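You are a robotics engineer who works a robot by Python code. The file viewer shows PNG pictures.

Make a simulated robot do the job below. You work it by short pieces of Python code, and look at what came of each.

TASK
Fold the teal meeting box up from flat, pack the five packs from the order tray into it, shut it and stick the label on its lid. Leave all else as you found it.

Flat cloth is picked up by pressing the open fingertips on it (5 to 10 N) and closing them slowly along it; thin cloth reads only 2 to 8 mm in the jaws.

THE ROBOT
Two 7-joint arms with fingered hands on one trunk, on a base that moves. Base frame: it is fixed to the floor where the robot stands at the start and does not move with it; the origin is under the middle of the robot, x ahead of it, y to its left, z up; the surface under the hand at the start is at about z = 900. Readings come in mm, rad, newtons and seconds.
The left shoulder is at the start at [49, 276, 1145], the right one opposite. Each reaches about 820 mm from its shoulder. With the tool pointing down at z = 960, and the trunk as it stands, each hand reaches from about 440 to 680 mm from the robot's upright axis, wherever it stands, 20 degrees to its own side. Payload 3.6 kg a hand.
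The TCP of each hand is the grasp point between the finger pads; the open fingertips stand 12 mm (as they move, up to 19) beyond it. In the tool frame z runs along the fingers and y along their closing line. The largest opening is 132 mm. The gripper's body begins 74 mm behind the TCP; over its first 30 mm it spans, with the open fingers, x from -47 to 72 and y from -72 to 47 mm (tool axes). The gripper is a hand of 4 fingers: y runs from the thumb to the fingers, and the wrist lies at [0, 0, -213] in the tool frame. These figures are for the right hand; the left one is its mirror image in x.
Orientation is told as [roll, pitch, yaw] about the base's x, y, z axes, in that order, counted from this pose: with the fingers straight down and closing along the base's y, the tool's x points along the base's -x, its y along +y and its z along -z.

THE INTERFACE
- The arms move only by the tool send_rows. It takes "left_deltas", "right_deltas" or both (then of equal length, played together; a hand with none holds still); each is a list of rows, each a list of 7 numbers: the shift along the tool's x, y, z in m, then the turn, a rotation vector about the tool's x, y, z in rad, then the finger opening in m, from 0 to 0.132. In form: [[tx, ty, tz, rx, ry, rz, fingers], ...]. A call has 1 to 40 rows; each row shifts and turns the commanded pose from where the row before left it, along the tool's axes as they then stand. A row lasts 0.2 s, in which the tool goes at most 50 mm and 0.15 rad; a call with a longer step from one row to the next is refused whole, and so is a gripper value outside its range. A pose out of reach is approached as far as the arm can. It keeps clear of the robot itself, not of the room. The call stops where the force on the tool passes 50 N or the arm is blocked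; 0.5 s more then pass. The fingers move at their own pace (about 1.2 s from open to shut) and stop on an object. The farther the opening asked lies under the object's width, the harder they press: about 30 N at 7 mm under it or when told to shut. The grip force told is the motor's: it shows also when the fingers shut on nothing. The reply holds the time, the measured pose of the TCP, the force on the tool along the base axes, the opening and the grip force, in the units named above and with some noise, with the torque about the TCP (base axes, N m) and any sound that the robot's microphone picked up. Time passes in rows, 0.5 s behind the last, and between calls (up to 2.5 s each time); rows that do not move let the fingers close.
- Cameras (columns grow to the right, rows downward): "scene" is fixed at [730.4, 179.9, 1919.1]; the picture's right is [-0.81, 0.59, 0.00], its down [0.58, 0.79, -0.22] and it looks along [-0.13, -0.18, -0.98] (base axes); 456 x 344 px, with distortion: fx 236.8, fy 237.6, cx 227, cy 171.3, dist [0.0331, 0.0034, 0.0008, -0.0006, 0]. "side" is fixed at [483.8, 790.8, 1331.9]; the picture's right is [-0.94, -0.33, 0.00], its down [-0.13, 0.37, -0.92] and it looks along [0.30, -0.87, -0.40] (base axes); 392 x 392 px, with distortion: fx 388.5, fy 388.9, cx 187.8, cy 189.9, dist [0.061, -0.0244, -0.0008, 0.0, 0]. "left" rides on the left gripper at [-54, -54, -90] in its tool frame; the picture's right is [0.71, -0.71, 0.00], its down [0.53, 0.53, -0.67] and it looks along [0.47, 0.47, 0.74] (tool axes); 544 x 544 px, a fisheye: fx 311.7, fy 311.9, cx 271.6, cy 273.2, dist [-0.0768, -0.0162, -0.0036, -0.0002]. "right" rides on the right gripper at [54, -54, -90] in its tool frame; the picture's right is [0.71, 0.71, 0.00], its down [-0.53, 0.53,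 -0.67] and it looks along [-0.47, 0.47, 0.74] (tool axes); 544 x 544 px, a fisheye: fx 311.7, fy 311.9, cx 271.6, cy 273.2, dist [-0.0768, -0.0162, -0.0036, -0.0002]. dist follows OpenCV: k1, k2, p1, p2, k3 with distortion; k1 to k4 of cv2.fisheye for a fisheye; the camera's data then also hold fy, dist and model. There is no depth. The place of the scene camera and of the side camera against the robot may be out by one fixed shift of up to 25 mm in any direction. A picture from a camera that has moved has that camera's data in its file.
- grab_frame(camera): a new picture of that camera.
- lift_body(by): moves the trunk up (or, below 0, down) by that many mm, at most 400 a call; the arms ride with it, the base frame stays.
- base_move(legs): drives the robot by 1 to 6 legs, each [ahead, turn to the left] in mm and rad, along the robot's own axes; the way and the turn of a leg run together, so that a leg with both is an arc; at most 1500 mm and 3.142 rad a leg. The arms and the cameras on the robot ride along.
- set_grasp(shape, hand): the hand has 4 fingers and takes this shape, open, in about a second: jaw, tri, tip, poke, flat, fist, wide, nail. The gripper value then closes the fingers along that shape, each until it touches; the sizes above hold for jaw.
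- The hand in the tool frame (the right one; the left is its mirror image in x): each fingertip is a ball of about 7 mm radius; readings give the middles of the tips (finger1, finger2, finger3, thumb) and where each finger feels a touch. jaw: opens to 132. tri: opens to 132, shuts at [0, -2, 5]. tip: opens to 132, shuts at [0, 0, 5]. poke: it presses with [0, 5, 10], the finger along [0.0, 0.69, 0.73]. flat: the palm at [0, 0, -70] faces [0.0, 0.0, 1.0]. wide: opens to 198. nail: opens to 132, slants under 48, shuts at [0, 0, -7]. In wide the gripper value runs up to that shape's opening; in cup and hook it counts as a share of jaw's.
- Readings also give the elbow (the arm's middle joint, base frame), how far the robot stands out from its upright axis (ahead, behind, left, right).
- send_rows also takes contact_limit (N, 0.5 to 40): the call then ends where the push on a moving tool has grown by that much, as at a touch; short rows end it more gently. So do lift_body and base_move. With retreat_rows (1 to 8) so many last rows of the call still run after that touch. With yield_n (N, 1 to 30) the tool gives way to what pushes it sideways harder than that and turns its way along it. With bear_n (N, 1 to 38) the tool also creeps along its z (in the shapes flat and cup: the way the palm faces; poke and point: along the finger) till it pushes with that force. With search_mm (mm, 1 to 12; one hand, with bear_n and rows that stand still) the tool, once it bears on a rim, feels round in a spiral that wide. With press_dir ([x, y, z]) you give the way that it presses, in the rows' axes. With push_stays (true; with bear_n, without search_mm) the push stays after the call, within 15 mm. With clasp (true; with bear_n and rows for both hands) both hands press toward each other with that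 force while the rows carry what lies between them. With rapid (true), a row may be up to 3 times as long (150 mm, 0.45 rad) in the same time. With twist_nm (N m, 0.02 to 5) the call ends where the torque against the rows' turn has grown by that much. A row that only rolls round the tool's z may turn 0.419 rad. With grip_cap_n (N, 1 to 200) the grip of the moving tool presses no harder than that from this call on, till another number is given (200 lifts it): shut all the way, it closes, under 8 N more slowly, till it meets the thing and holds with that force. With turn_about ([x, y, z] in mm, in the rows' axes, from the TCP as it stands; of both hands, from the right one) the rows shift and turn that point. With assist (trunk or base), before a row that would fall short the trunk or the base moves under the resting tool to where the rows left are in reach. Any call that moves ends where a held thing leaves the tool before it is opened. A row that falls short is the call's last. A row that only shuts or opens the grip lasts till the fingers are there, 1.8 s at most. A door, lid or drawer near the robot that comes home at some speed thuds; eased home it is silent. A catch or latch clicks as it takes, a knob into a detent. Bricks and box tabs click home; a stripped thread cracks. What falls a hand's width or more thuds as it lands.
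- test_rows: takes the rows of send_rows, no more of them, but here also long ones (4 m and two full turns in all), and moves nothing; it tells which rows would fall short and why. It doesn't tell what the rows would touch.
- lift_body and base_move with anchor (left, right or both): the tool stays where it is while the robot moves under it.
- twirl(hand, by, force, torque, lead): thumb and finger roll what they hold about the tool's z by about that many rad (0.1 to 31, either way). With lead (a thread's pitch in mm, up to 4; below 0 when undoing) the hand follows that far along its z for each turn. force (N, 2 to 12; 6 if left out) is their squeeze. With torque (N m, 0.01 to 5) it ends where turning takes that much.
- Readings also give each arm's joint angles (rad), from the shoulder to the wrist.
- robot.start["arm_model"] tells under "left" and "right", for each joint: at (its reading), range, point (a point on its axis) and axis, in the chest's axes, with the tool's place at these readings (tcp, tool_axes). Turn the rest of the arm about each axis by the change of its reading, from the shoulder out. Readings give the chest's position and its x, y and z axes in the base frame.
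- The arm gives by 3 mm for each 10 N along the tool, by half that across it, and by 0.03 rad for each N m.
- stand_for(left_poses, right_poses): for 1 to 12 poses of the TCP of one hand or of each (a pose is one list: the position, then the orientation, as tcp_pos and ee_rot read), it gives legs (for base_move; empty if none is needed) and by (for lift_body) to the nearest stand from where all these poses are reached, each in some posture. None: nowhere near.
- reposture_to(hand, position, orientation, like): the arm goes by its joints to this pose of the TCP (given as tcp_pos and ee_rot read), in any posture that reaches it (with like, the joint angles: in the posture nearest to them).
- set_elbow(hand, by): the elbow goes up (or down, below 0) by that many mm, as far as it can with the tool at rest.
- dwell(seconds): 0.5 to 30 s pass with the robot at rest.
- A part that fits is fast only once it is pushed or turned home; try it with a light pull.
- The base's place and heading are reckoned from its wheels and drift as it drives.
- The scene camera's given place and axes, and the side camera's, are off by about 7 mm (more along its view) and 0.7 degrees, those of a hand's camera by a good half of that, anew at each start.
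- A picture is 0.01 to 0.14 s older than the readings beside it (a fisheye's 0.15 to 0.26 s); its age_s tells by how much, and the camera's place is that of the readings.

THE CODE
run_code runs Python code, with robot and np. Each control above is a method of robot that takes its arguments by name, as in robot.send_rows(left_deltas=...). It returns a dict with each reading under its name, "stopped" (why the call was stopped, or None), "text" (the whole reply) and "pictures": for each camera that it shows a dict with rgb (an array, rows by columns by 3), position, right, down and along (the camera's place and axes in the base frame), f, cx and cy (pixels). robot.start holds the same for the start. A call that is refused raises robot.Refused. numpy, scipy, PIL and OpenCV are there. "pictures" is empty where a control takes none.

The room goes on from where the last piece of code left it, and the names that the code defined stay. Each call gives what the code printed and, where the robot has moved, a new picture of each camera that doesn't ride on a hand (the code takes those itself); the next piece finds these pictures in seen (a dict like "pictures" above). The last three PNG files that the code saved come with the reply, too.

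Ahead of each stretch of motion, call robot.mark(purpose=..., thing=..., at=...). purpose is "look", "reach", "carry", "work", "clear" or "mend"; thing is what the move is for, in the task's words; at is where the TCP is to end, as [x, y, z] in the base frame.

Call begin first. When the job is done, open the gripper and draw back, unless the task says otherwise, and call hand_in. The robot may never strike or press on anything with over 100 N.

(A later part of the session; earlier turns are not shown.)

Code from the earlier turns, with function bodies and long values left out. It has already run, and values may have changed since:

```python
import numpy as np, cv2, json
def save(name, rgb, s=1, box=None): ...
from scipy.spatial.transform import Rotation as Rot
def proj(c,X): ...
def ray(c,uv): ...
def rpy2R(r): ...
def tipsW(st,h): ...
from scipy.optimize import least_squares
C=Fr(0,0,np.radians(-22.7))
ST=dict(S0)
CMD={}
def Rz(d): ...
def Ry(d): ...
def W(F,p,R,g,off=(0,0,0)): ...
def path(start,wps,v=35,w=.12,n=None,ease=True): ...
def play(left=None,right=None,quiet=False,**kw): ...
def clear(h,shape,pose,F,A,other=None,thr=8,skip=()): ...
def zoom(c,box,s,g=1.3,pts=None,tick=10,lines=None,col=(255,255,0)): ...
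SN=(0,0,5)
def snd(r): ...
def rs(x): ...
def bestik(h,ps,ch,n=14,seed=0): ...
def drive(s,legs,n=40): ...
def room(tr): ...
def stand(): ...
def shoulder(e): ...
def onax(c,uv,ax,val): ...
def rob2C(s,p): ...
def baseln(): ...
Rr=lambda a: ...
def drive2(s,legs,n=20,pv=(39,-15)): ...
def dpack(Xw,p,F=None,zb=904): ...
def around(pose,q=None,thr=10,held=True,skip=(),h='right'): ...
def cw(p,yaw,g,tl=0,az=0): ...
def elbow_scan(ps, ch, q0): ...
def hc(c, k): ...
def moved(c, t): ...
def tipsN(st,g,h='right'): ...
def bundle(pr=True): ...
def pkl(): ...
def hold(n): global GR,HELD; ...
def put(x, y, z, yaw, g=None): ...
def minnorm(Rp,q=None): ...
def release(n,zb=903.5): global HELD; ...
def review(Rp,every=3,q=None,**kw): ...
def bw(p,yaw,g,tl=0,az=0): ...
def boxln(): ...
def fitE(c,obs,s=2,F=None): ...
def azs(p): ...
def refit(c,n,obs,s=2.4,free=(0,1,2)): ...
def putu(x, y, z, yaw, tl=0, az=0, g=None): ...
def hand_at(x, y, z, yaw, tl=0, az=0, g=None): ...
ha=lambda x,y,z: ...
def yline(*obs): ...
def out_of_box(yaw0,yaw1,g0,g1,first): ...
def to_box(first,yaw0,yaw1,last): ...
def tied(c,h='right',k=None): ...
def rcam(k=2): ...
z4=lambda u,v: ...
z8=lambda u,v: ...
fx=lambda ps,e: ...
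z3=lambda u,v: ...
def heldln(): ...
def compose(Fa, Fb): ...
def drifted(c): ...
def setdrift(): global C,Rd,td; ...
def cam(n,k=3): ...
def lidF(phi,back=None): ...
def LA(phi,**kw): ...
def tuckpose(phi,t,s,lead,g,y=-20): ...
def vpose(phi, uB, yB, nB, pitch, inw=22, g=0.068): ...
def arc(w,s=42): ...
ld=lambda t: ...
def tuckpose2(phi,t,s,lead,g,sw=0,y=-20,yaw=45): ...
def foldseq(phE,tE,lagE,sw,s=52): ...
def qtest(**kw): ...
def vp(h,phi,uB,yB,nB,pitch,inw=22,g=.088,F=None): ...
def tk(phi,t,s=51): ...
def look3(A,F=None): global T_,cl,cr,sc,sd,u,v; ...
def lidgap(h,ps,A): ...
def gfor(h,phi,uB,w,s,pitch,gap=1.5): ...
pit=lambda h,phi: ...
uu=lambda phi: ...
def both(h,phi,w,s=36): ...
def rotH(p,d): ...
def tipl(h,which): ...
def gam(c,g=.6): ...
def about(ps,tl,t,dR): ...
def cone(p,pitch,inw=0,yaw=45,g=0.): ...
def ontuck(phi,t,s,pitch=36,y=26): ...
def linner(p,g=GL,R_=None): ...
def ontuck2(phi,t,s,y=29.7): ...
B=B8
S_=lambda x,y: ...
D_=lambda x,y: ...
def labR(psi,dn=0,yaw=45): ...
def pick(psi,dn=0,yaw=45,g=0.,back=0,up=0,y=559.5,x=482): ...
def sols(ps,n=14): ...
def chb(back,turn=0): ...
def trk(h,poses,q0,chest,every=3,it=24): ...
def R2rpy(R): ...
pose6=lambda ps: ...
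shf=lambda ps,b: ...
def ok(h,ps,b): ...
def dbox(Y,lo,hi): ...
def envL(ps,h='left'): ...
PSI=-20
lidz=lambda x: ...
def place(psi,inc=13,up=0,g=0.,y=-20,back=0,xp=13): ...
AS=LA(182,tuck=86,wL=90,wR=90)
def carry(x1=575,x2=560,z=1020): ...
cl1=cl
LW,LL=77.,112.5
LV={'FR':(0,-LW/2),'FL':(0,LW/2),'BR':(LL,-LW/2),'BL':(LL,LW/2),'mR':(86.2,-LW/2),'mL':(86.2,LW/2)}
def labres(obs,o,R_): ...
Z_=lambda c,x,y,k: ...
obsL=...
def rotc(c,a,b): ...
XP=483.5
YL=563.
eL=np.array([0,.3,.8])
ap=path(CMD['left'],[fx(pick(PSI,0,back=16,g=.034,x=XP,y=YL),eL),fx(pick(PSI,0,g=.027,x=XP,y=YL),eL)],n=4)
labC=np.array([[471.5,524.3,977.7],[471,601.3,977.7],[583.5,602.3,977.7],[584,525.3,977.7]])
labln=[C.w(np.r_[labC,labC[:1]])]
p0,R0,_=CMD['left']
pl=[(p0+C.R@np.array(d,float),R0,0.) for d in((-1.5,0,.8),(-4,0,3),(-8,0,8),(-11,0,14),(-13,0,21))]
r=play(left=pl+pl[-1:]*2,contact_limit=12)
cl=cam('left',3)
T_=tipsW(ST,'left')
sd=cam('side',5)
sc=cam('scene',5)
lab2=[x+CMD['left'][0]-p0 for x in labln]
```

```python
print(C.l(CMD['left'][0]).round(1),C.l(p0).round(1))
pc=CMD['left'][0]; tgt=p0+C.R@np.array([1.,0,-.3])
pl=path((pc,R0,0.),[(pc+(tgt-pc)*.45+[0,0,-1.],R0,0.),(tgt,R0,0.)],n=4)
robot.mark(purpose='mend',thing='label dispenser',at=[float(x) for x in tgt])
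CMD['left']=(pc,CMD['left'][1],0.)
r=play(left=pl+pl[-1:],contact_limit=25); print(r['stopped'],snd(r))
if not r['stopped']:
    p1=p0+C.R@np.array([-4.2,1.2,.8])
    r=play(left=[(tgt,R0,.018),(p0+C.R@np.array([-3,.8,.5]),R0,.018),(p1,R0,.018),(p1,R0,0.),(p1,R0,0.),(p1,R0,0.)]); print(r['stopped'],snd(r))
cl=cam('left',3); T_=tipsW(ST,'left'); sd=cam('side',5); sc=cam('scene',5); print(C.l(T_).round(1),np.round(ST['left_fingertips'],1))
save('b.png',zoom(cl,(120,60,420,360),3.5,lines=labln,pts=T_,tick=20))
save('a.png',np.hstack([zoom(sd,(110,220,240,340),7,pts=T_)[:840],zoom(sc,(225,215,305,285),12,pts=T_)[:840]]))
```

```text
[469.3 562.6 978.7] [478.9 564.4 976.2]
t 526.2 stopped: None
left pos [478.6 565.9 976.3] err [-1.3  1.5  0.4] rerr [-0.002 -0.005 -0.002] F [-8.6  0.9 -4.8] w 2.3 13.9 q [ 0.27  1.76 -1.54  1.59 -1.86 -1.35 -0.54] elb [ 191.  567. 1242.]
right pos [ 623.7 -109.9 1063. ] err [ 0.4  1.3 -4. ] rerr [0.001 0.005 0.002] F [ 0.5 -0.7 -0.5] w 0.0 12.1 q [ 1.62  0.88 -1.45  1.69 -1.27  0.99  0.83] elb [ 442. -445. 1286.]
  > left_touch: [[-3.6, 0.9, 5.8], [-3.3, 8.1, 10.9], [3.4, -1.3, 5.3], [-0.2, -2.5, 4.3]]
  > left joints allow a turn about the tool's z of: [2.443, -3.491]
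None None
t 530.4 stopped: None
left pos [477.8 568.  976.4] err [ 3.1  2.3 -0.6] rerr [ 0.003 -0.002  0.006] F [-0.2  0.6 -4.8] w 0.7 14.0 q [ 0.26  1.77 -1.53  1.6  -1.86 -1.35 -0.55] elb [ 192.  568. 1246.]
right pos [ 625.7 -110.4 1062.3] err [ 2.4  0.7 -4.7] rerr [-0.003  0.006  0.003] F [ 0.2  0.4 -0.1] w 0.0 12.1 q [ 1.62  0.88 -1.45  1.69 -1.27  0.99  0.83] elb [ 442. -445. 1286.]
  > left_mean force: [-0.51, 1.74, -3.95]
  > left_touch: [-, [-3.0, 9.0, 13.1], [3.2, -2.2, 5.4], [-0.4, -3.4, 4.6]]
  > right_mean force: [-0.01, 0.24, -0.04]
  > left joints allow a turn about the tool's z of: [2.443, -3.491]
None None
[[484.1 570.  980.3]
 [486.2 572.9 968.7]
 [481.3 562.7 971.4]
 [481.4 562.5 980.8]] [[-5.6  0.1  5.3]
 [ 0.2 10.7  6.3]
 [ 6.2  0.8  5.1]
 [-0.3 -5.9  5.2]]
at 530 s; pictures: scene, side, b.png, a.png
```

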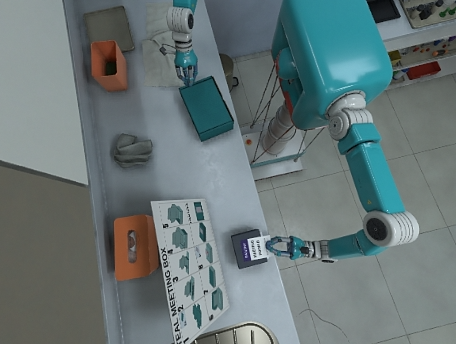

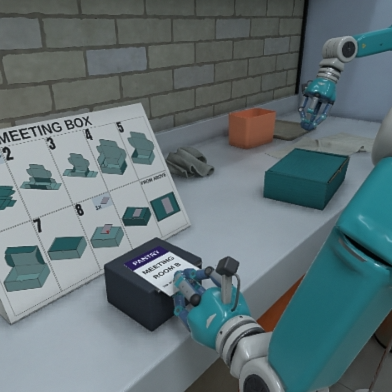

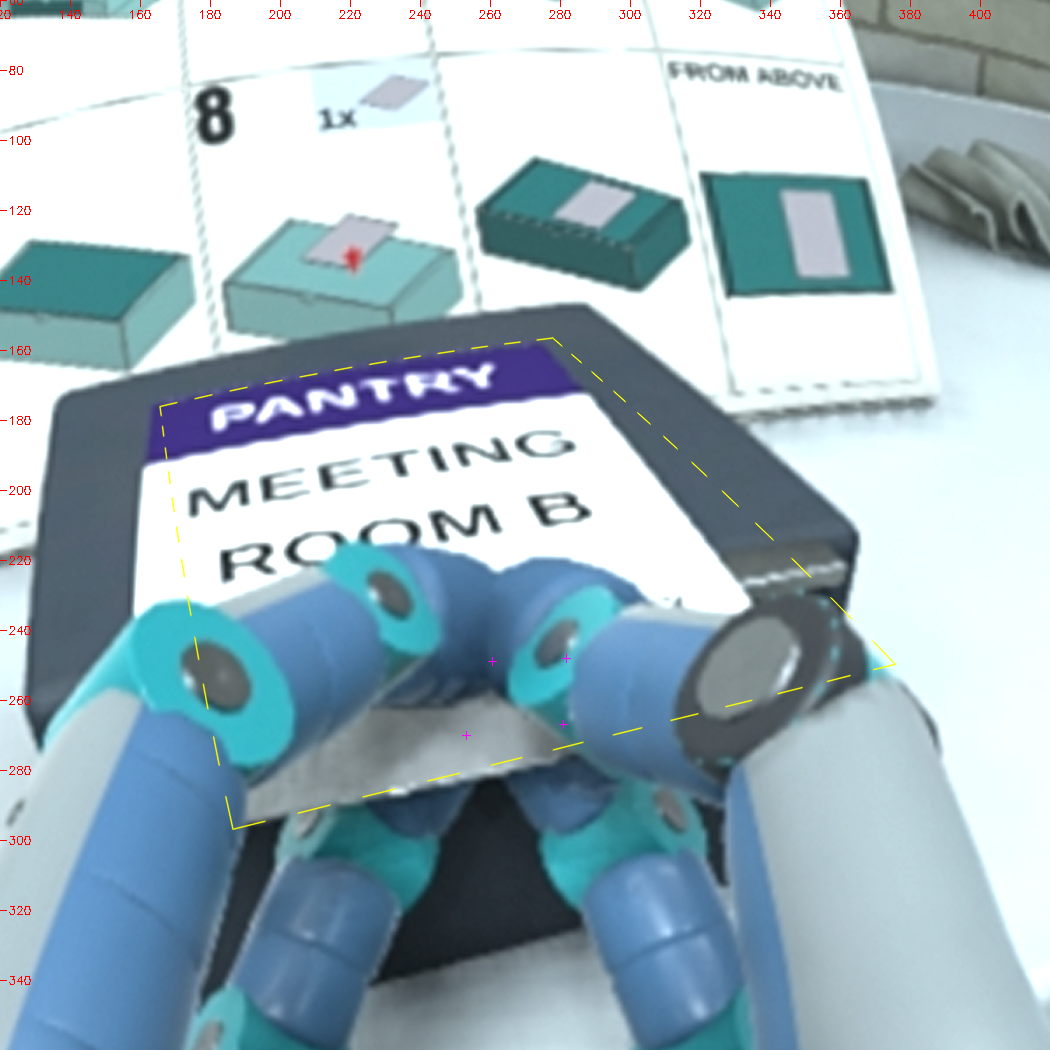

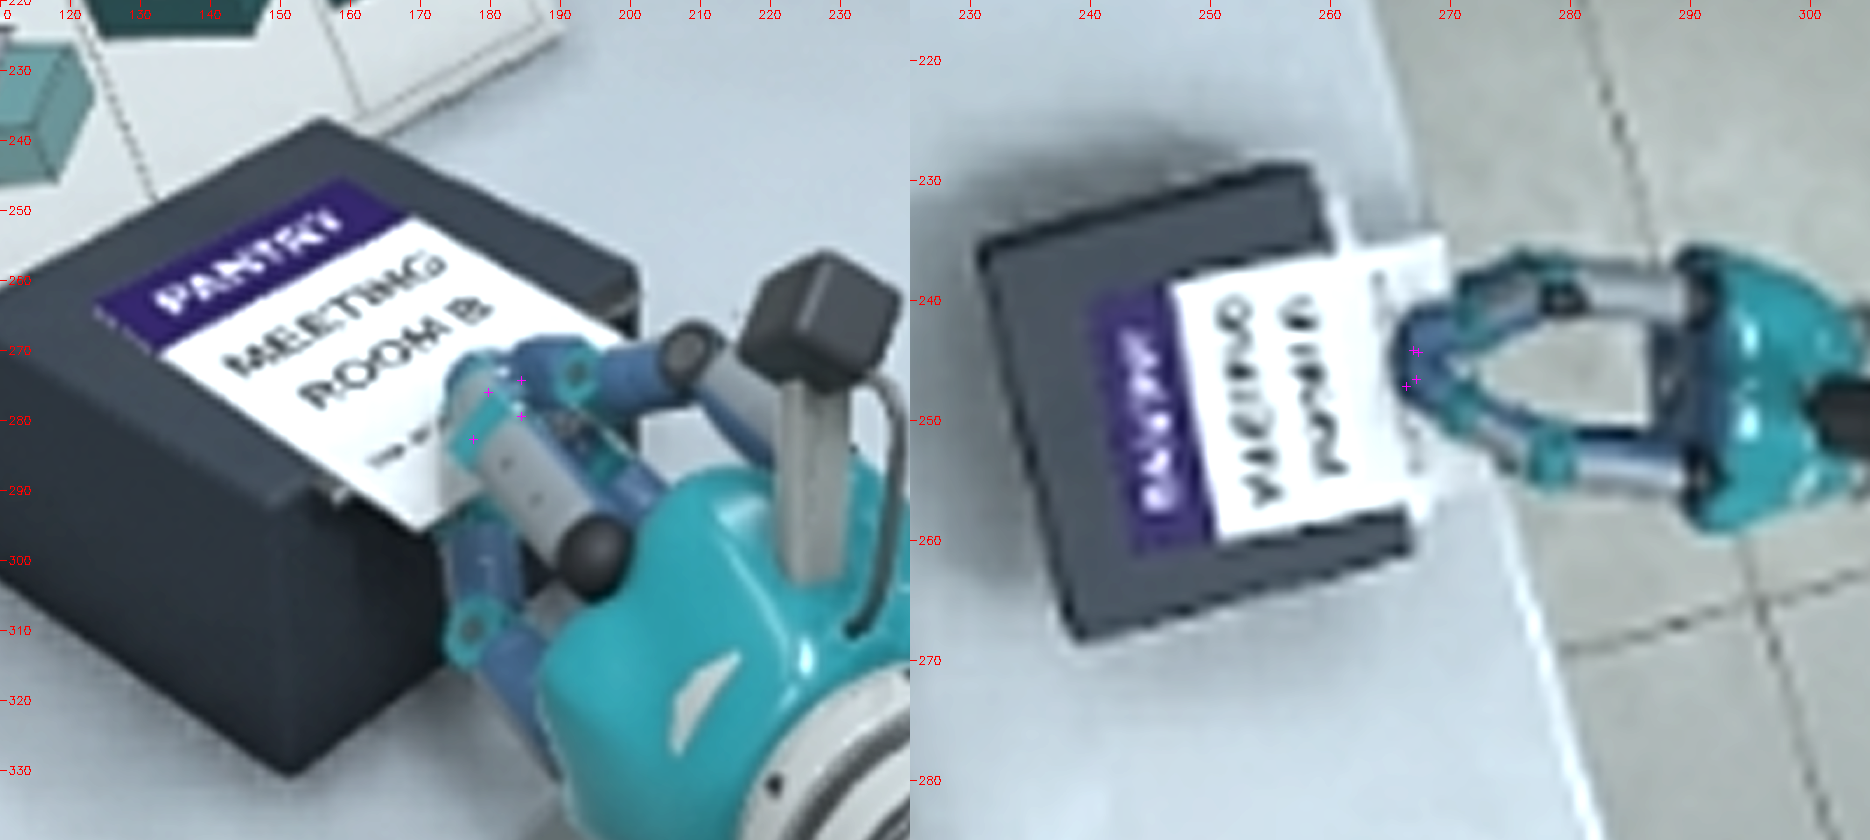

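```python
p1=CMD['left'][0]
pl=[(p1+C.R@np.array(d,float),R0,0.) for d in((-1.5,0,-.3),(-5,0,-.6),(-9,0,-.6),(-12,0,1),(-14,0,5))]
robot.mark(purpose='carry',thing='label',at=[float(x) for x in place(PSI,14)[0]])
r=play(left=pl+pl[-1:]*2,contact_limit=7); print(r['stopped'],snd(r))
cl=cam('left',3); T_=tipsW(ST,'left'); sd=cam('side',5); sc=cam('scene',5); print(C.l(T_).round(1),np.round(ST['left_fingertips'],1))
save('b.png',zoom(cl,(120,60,420,360),3.5,pts=T_,tick=20))
save('a.png',np.hstack([zoom(sd,(110,220,240,340),7,pts=T_)[:840],zoom(sc,(225,215,305,285),12,pts=T_)[:840]]))
```

```text
t 531.7 stopped: stopped in row 4 (left hand): the force on the tool changed by as much as was asked; the commanded pose now lies on the row's line, as far along as the tool got
left pos [475.1 567.1 974.9] err [14.4  1.5 -7.1] rerr [ 0.003 -0.006  0.005] F [-3.5 -0.1  0.5] w 0.4 14.6 q [ 0.25  1.76 -1.53  1.6  -1.86 -1.37 -0.55] elb [ 193.  565. 1244.]
right pos [ 624.6 -110.9 1062.9] err [ 1.3  0.3 -4.1] rerr [-0.     0.004  0.001] F [ 0.4 -0.6 -0.9] w 0.0 11.8 q [ 1.62  0.88 -1.45  1.69 -1.27  0.99  0.83] elb [ 442. -445. 1286.]
  > left_touch: [[-3.0, 0.7, 4.8], [-2.3, 8.1, 12.9], [3.2, -1.8, 5.7], [0.8, -2.9, 5.1]]
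  > left joints allow a turn about the tool's z of: [2.443, -3.491]
  > stopped in row 4 (left hand): the force on the tool changed by as much as was asked; the commanded pose now lies on the row's line, as far along as the tool got
stopped in row 4 (left hand): the force on the tool changed by as much as was asked; the commanded pose now lies on the row's line, as far along as the tool got None
[[481.4 569.1 978.8]
 [482.8 570.9 969.2]
 [478.6 561.8 970. ]
 [478.6 561.7 979.3]] [[-5.6  0.1  5.3]
 [-0.2  8.4  6. ]
 [ 6.2  0.8  5.1]
 [-0.3 -5.9  5.2]]
at 532 s; pictures: scene, side, b.png, a.png
```

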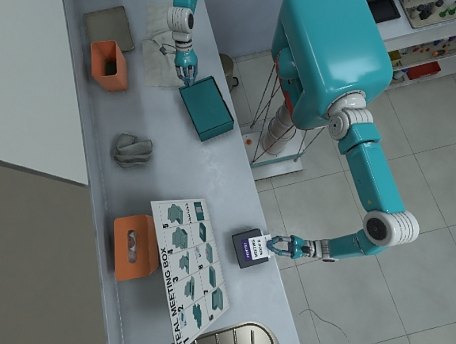

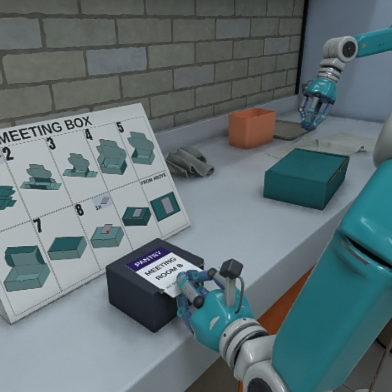

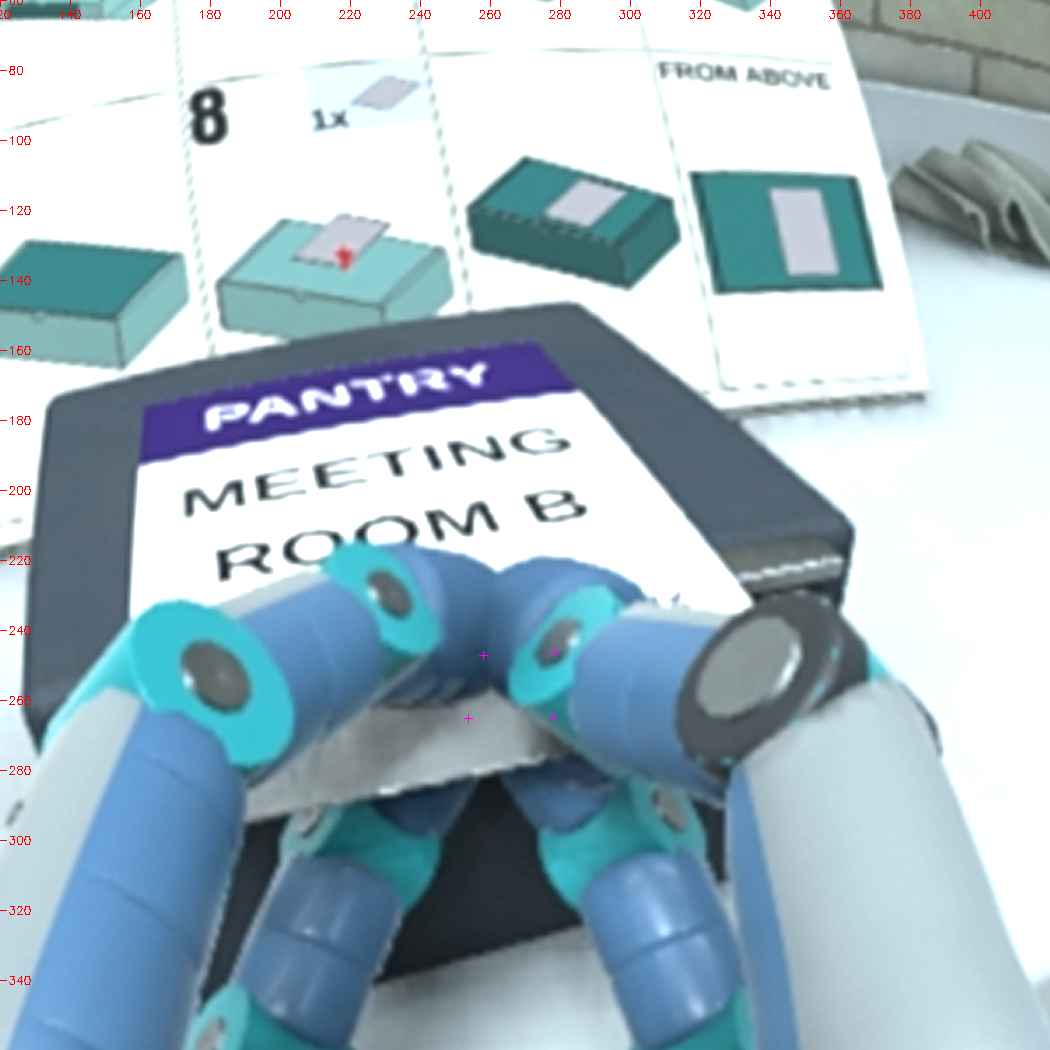

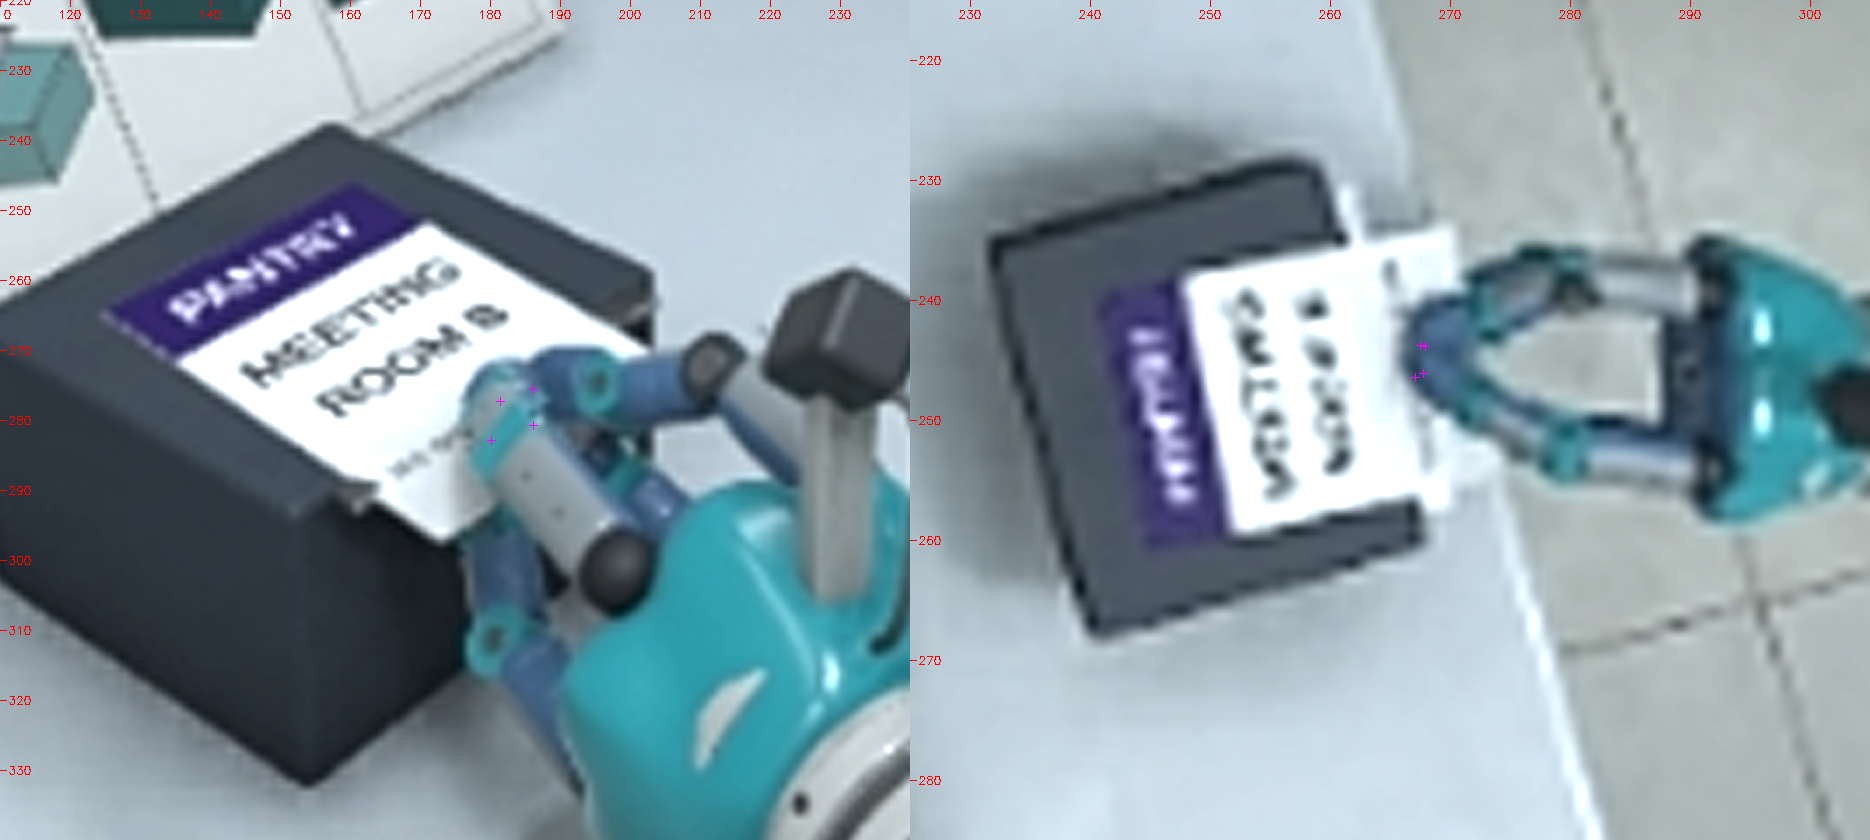

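```python
pm=np.array(ST['left_tcp_pos']); print(C.l(pm),C.l(CMD['left'][0]))
pc=CMD['left'][0]; CMD['left']=(pc,CMD['left'][1],0.)
p2=pc+C.R@np.array([-7.,1.,1.2])
robot.mark(purpose='mend',thing='label',at=[float(x) for x in p2])
r=play(left=[(pc,CMD['left'][1],.02),(pc+(p2-pc)*.5,R0,.02),(p2,R0,.02),(p2,R0,.02),(p2,R0,.02)]); print(r['stopped'],snd(r))
cl=cam('left',3); T_=tipsW(ST,'left'); sd=cam('side',5); sc=cam('scene',5); print(C.l(T_).round(1),np.round(ST['left_fingertips'],1))
save('b.png',zoom(cl,(120,110,420,360),3.5,pts=T_,tick=20))
save('a.png',np.hstack([zoom(sd,(110,220,240,340),7,pts=T_)[:840],zoom(sc,(225,215,305,285),12,pts=T_)[:840]]))
```

```text
[475.106 567.148 974.9  ] [475.106 567.148 974.9  ]
t 534.4 stopped: None
left pos [468.1 568.6 973.9] err [-0.   0.4 -2.2] rerr [-0.004 -0.008 -0.007] F [-0.2  0.1 -0.6] w 21.8 0.1 q [ 0.24  1.76 -1.54  1.58 -1.87 -1.39 -0.54] elb [ 193.  567. 1247.]
right pos [ 624.5 -111.  1062.9] err [ 1.3  0.1 -4.1] rerr [-0.     0.004  0.001] F [-0.6  0.5 -0.7] w 0.0 12.3 q [ 1.62  0.88 -1.45  1.69 -1.27  0.99  0.83] elb [ 442. -445. 1286.]
  > left_mean force: [0.15, 0.01, 0.24]
  > right_mean force: [0.05, -0.12, -0.18]
  > left joints allow a turn about the tool's z of: [2.443, -3.491]
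None None
[[476.4 577.4 985.5]
 [477.3 578.7 962.1]
 [469.  554.9 961.9]
 [468.7 555.1 986. ]] [[-16.1  -0.3   4.8]
 [ -0.6  17.3   5. ]
 [ 17.4  -0.3   5.5]
 [  0.3 -17.3   5.4]]
at 534 s; pictures: scene, side, b.png, a.png
```

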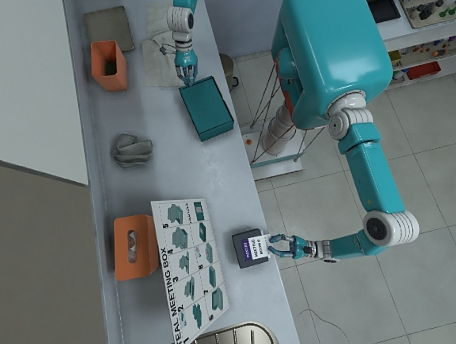

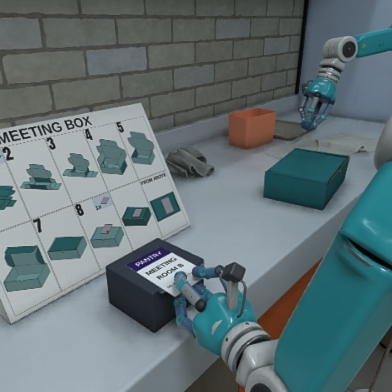

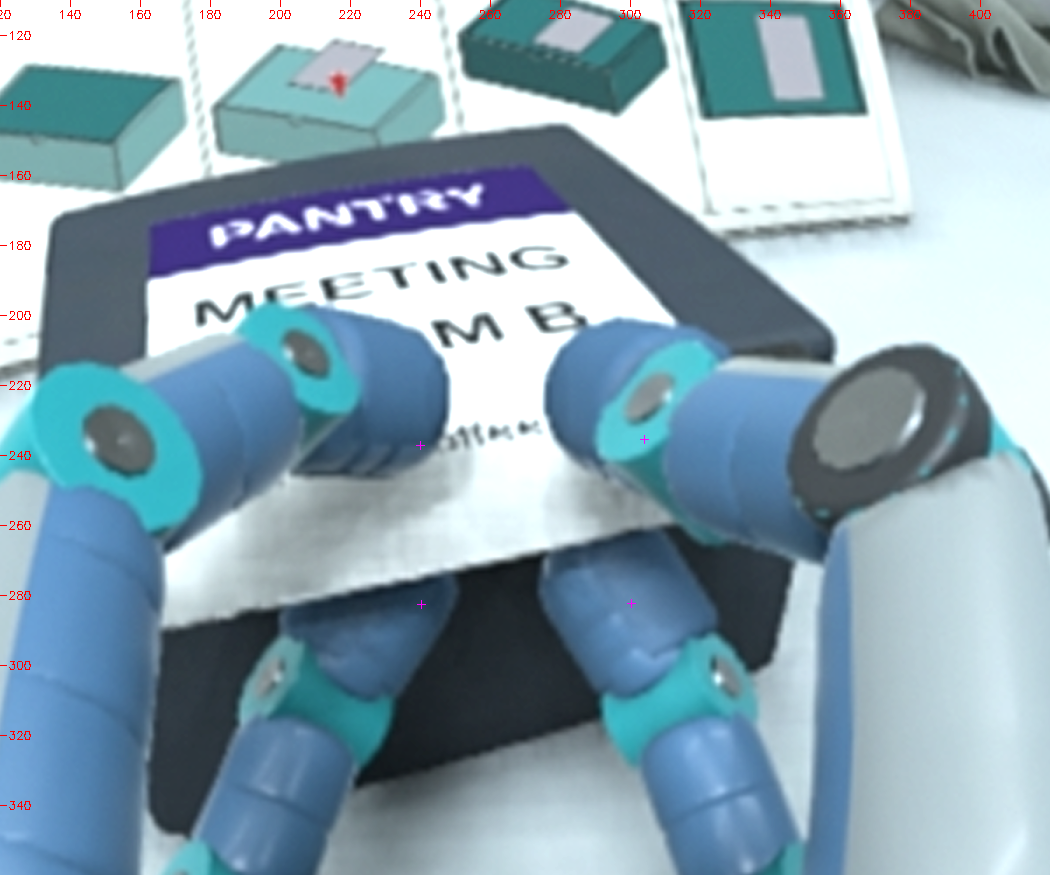

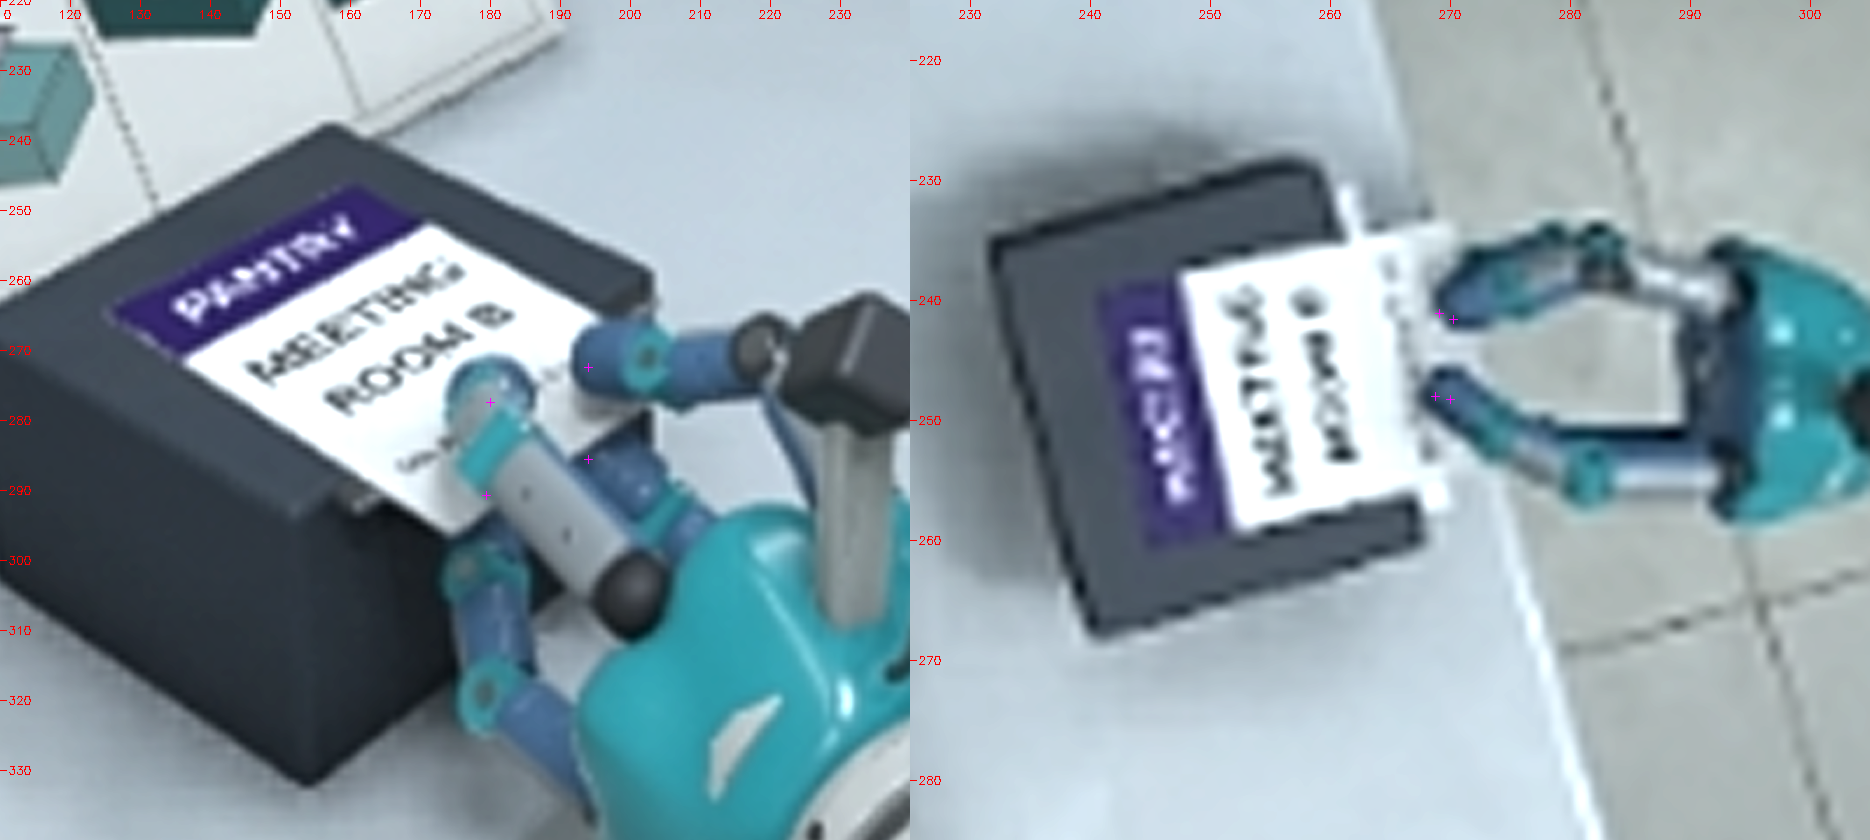

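```python
Z2=lambda x,y,k:(cl,np.array([120+x/3.5,110+y/3.5]),k)
ob=[Z2(532,166,'BR'),Z2(150,228,'BL'),Z2(147,279,'mL'),Z2(578,210,'mR'),Z2(668,315,('FR','BR')),Z2(170,628,('FR','FL')),Z2(660,525,('FR','FL'))]
f=lambda p:labres([(rotc(c,*np.radians([.1,.6])),uv,k) for c,uv,k in ob],C.w(p[:3]),C.R@Rz(p[3])); o=least_squares(f,[465,565,977,-5]); print(o.x.round(1),o.fun.round(1))
p3=p2+np.array([0,0,2.4])
r=play(left=[(p3,R0,.02),(p3,R0,0.),(p3,R0,0.),(p3,R0,0.)]); print(r['stopped'],snd(r),np.round(ST['left_fingertips'],1))
tc=r.get('left_touch'); far=[t for t in (tc or []) if t is not None and t[2]>9]
if not far:
    robot.mark(purpose='carry',thing='label',at=[float(x) for x in place(PSI,14)[0]])
    pl=[(p3+np.array([0,0,z]),R0,0.) for z in(1.5,4,8,13,18,22)]
    r=play(left=pl+pl[-1:]*2,contact_limit=9); print(r['stopped'],snd(r))
cl=cam('left',3); T_=tipsW(ST,'left'); sd=cam('side',5); sc=cam('scene',5); print(C.l(T_).round(1))
save('b.png',zoom(cl,(120,60,420,360),3.5,pts=T_,tick=20))
save('a.png',np.hstack([zoom(sd,(100,210,230,330),7,pts=T_)[:840],zoom(sc,(225,215,305,285),12,pts=T_)[:840]]))
```

```text
[466.6 568.8 975.9  -2.8] [ 0.3  0.6 -0.9 -0.3 -0.3  0.8  0.2  1.3 -1.1 -0.8 -0.1]
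t 536.3 stopped: None
left pos [468.1 568.6 977.6] err [-0.   0.4 -0.9] rerr [-0.004 -0.008 -0.007] F [-0.3  0.2  0.5] w 0.7 13.4 q [ 0.24  1.77 -1.54  1.59 -1.87 -1.39 -0.54] elb [ 189.  567. 1245.]
right pos [ 624.5 -111.2 1062.9] err [ 1.2  0.  -4.1] rerr [-0.     0.004  0.001] F [ 0.  -0.3 -0.1] w 0.0 12.3 q [ 1.62  0.88 -1.45  1.69 -1.27  0.99  0.83] elb [ 442. -445. 1286.]
  > left_mean force: [-0.02, -0.16, -0.06]
  > left_touch: [[-3.3, -0.6, 4.2], [-0.4, 2.6, 4.7], [2.4, -0.1, 4.5], [-0.1, -2.5, 5.3]]
  > right_mean force: [0.23, 0.2, -0.1]
  > left joints allow a turn about the tool's z of: [2.443, -3.491]
None None [[-5.3 -0.5  4.8]
 [ 0.4  5.   4.8]
 [ 6.1 -0.2  5.2]
 [-0.3 -5.8  5.6]]
t 538.2 stopped: None
left pos [467.6 568.2 999.1] err [-0.5  0.  -1.4] rerr [-0.004 -0.008 -0.007] F [ 0.5  0.4 -0.2] w 0.7 13.9 q [ 0.24  1.83 -1.53  1.64 -1.87 -1.38 -0.52] elb [ 188.  563. 1269.]
right pos [ 624.5 -111.2 1062.9] err [ 1.2  0.  -4.1] rerr [-0.     0.004  0.001] F [-0.5  0.6  0.2] w 0.0 12.0 q [ 1.62  0.88 -1.45  1.69 -1.27  0.99  0.83] elb [ 442. -445. 1286.]
  > left_mean force: [0.13, -0.1, -0.04]
  > left_touch: [[-3.0, -0.5, 5.3], [-0.1, 3.4, 5.9], [2.8, 0.1, 5.3], [0.2, -3.3, 5.0]]
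  > right_mean force: [-0.35, -0.11, 0.08]
  > left joints allow a turn about the tool's z of: [2.443, -3.491]
None None
[[ 473.2  569.7 1003.2]
 [ 473.3  569.5  995.3]
 [ 471.   562.2  995. ]
 [ 471.5  562.6 1003.5]]
at 538 s; pictures: scene, side, b.png, a.png
```

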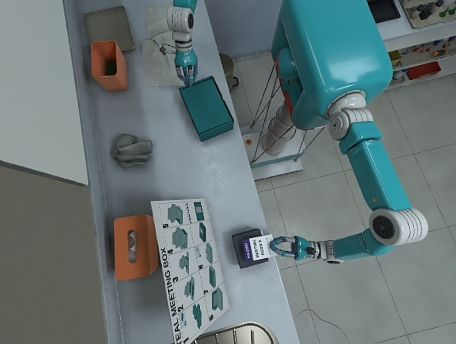

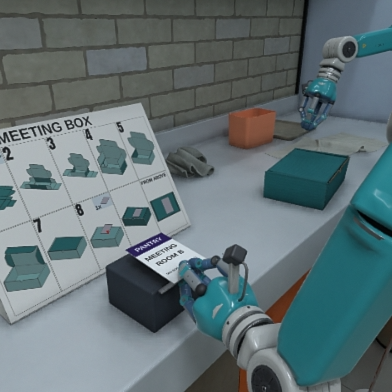

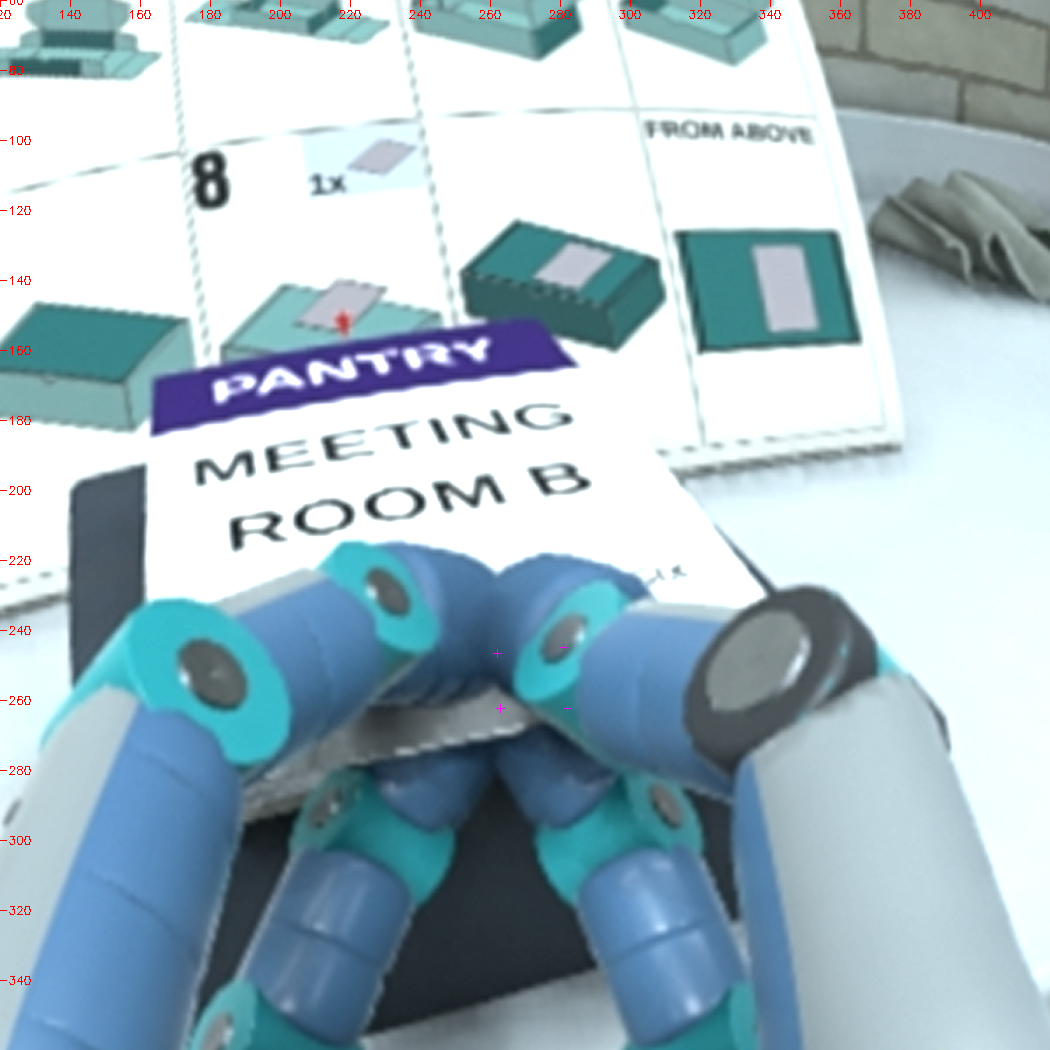

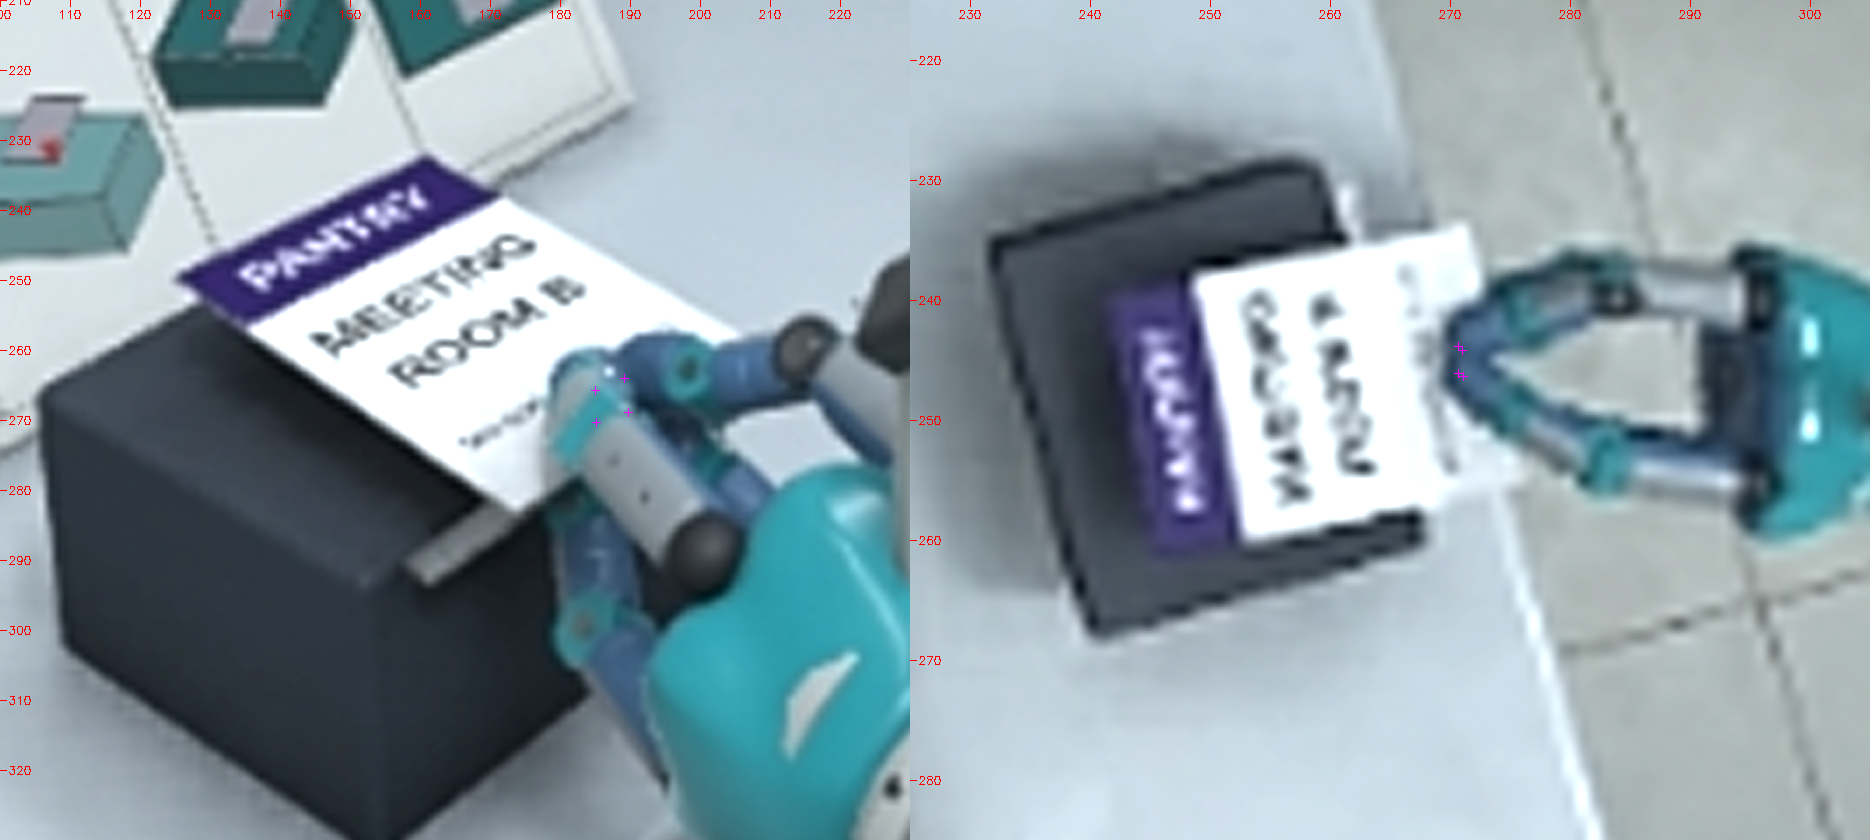

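```python
Dd=lambda x,y,k:(sd,np.array([100+x/7,210+y/7]),k); Ss=lambda x,y,k:(sc,np.array([225+(x-910)/12,215+y/12]),k)
obF=[Dd(427,155,'BR'),Dd(177,278,'BL'),Dd(503,197,'mR'),Dd(248,325,'mL'),Dd(517,512,'FL'),Dd(735,330,('FR','BR')),Ss(1467,224,'FR'),Ss(1193,275,'mR'),Ss(1243,541,'mL'),Ss(1105,290,'BR'),Ss(1153,558,'BL')]
obH=[Z_(cl,540,318,'BR'),Z_(cl,152,380,'BL'),Z_(cl,578,366,'mR'),Z_(cl,150,436,'mL'),Z_(cl,765,592,('FR','BR')),Z_(cl,143,595,('FL','BL')),Z_(cl,250,812,('FR','FL')),Z_(cl,470,745,('FR','FL'))]
RR3=lambda p:C.R@Rot.from_euler('ZYX',p,degrees=True).as_matrix()
o1=least_squares(lambda p:labres(obF,C.w(p[:3]),RR3(p[3:])),[465,565,997,-3,0,0]); print('fixed',o1.x.round(1),o1.fun.std().round(2))
pm=np.array(ST['left_tcp_pos']); Rm=rpy2R(ST['left_ee_rot']); snm=pm+Rm@np.array(SN,float); print('snout',C.l(snm).round(1))
for cr_ in((0,0),(.1,.6),(.2,1.1)):
    f=lambda p:np.r_[labres([(rotc(c,*np.radians(cr_)),uv,k) for c,uv,k in obH],C.w(p[:3]),RR3(p[3:])),2*(snm-C.w(p[:3]))@RR3(p[3:])[:,2]]
    o2=least_squares(f,[465,565,997,-3,0,0]); print('hand',cr_,o2.x.round(1),o2.fun.std().round(2),'pinch in label',(RR3(o2.x[3:]).T@(snm-C.w(o2.x[:3]))).round(1))
```

```text
fixed [461.5 565.3 996.6  -3.   -2.9  -0.1] 0.24
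snout [472.3 566.4 999.1]
hand (0, 0) [463.9 571.5 998.2  -3.4  -3.6  -1.4] 1.42 pinch in label [ 8.7 -4.6  0.3]
hand (0.1, 0.6) [463.7 570.3 998.2  -3.8  -3.6  -1.8] 1.41 pinch in label [ 8.8 -3.3  0.3]
hand (0.2, 1.1) [463.6 569.3 998.3  -4.1  -3.6  -2.2] 1.4 pinch in label [ 8.9 -2.2  0.2]
at 538 s; pictures: none, as the robot has not moved
```

```python
Rl=RR3([-3.5,-3.2,-.8]); ol=C.w([463.6,569.5,998.2]); THL=(Rm.T@(ol-pm),Rm.T@Rl)
def labpose(ps): return ps[0]+ps[1]@THL[0],ps[1]@THL[1]
def lablines(ps):
    o,R_=labpose(ps); return [np.array([o+R_@np.r_[LV[k],0] for k in('FR','FL','BL','BR','FR')])]
def place2(inc,up=0,g=0.,back=0,dx=0,dy=0,dyaw=0):
    R_=B.R@Rz(dyaw)@Ry(inc); far=B.w([57.2+dx,-20+dy,lidz(57)+.4+up]); o=far-R_@np.array([LL,0,0])
    Rh=R_@THL[1].T; return (o-Rh@THL[0]-back*Rh[:,2],Rh,g)
for inc in(7,8,9,10,12):
    print(inc,B.l(place2(inc)[0]).round(),[clear('left','jaw',place2(inc,g=g,up=up,back=bk),B,AS,thr=12) for g,up,bk in((0,0,0),(.012,3,0),(.012,3,20))])
eL=np.array([1.,.5,-.5])
def carry2(x1,x2,z=1022):
    w=[W(C,(492,500,1012),labR(PSI),0.,SN),W(C,(x1,280,z),Ry(4)@labR(PSI+3),0.,SN),W(C,(x2,80,z+6),Rz(9)@Ry(10)@labR(PSI),0.,SN),fx(place2(10,up=24),eL)]
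    return path(CMD['left'],w,v=36)
for x1,x2 in((565,555),(580,570),(595,585)):
    cp=carry2(x1,x2); print(x1,len(cp),qtest(left=cp+[fx(place2(10),eL),fx(place2(10,up=3,back=25),eL)]))
cp=carry2(580,570)
for ps in cp[::2]+cp[-1:]:
    Y=C.l(lablines(ps)[0]); nb=np.array([-260,0,144.])/np.hypot(260,144); d=np.hypot(np.maximum((Y-[679,328,900])@nb,0),np.maximum(328-Y[:,1],0)).min()
    print(C.l(ps[0]).round(),'label zmin',Y[:,2].min().round(),'board',d.round(),{k:v for k,v in envL(ps).items() if k in('disp','box','counter')})
```

```text
7 [-50. -21.  89.] [{'front': (-4, 'f1'), 'lid': (-3, 'f1'), 'tuck': (-3, 'f1')}, {'front': (-5, 'f1'), 'lid': (-5, 'f1'), 'tuck': (-5, 'f1')}, {'front': (4, 'f1'), 'lid': (8, 'tip1'), 'tuck': (8, 'f1')}]
8 [-50. -21.  91.] [{'front': (-2, 'f1'), 'lid': (0, 'f1'), 'tuck': (0, 'f1')}, {'front': (-3, 'f1'), 'lid': (-2, 'f1'), 'tuck': (-2, 'f1')}, {'front': (6, 'f1'), 'lid': (10, 'tip1'), 'tuck': (10, 'f1')}]
9 [-50. -21.  93.] [{'front': (0, 'f1'), 'lid': (2, 'f1'), 'tuck': (2, 'f1')}, {'front': (-2, 'f1'), 'lid': (0, 'f1'), 'tuck': (0, 'f1')}, {'front': (7, 'f1')}]
10 [-49. -21.  95.] [{'front': (2, 'f1'), 'lid': (4, 'f1'), 'tuck': (4, 'f1')}, {'front': (0, 'f1'), 'lid': (2, 'f1'), 'tuck': (2, 'f1')}, {'front': (10, 'f1')}]
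12 [-49. -21.  99.] [{'front': (6, 'f1'), 'lid': (9, 'f1'), 'tuck': (9, 'f1')}, {'front': (5, 'f1'), 'lid': (7, 'f1'), 'tuck': (7, 'f1')}, {}]
565 20 every row is in reach
580 20 every row is in reach
595 21 every row is in reach
[ 472.  551. 1004.] label zmin 1003.0 board 136.0 {'disp': 22, 'counter': 77, 'box': 471}
[ 494.  484. 1013.] label zmin 1012.0 board 122.0 {'disp': 22, 'counter': 79, 'box': 402}
[ 520.  418. 1017.] label zmin 1016.0 board 101.0 {'disp': 42, 'counter': 75, 'box': 333}
[ 547.  353. 1020.] label zmin 1019.0 board 77.0 {'disp': 87, 'counter': 79, 'box': 264}
[ 573.  286. 1022.] label zmin 1019.0 board 55.0 {'disp': 149, 'counter': 84, 'box': 196}
[ 584.  217. 1025.] label zmin 1018.0 board 83.0 {'disp': 211, 'counter': 90, 'box': 127}
[ 576.  146. 1028.] label zmin 1016.0 board 146.0 {'disp': 286, 'counter': 95, 'box': 63}
[ 565.   76. 1029.] label zmin 1013.0 board 212.0 {'disp': 363, 'counter': 99, 'box': 28}
[ 553.    6. 1027.] label zmin 1009.0 board 279.0 {'disp': 439, 'counter': 100, 'box': 26}
[ 536.  -63. 1023.] label zmin 1003.0 board 346.0 {'disp': 512, 'counter': 97, 'box': 23}
[ 533.  -75. 1022.] label zmin 1002.0 board 358.0 {'disp': 525, 'counter': 97, 'box': 22}
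at 538 s; pictures: scene, side
```

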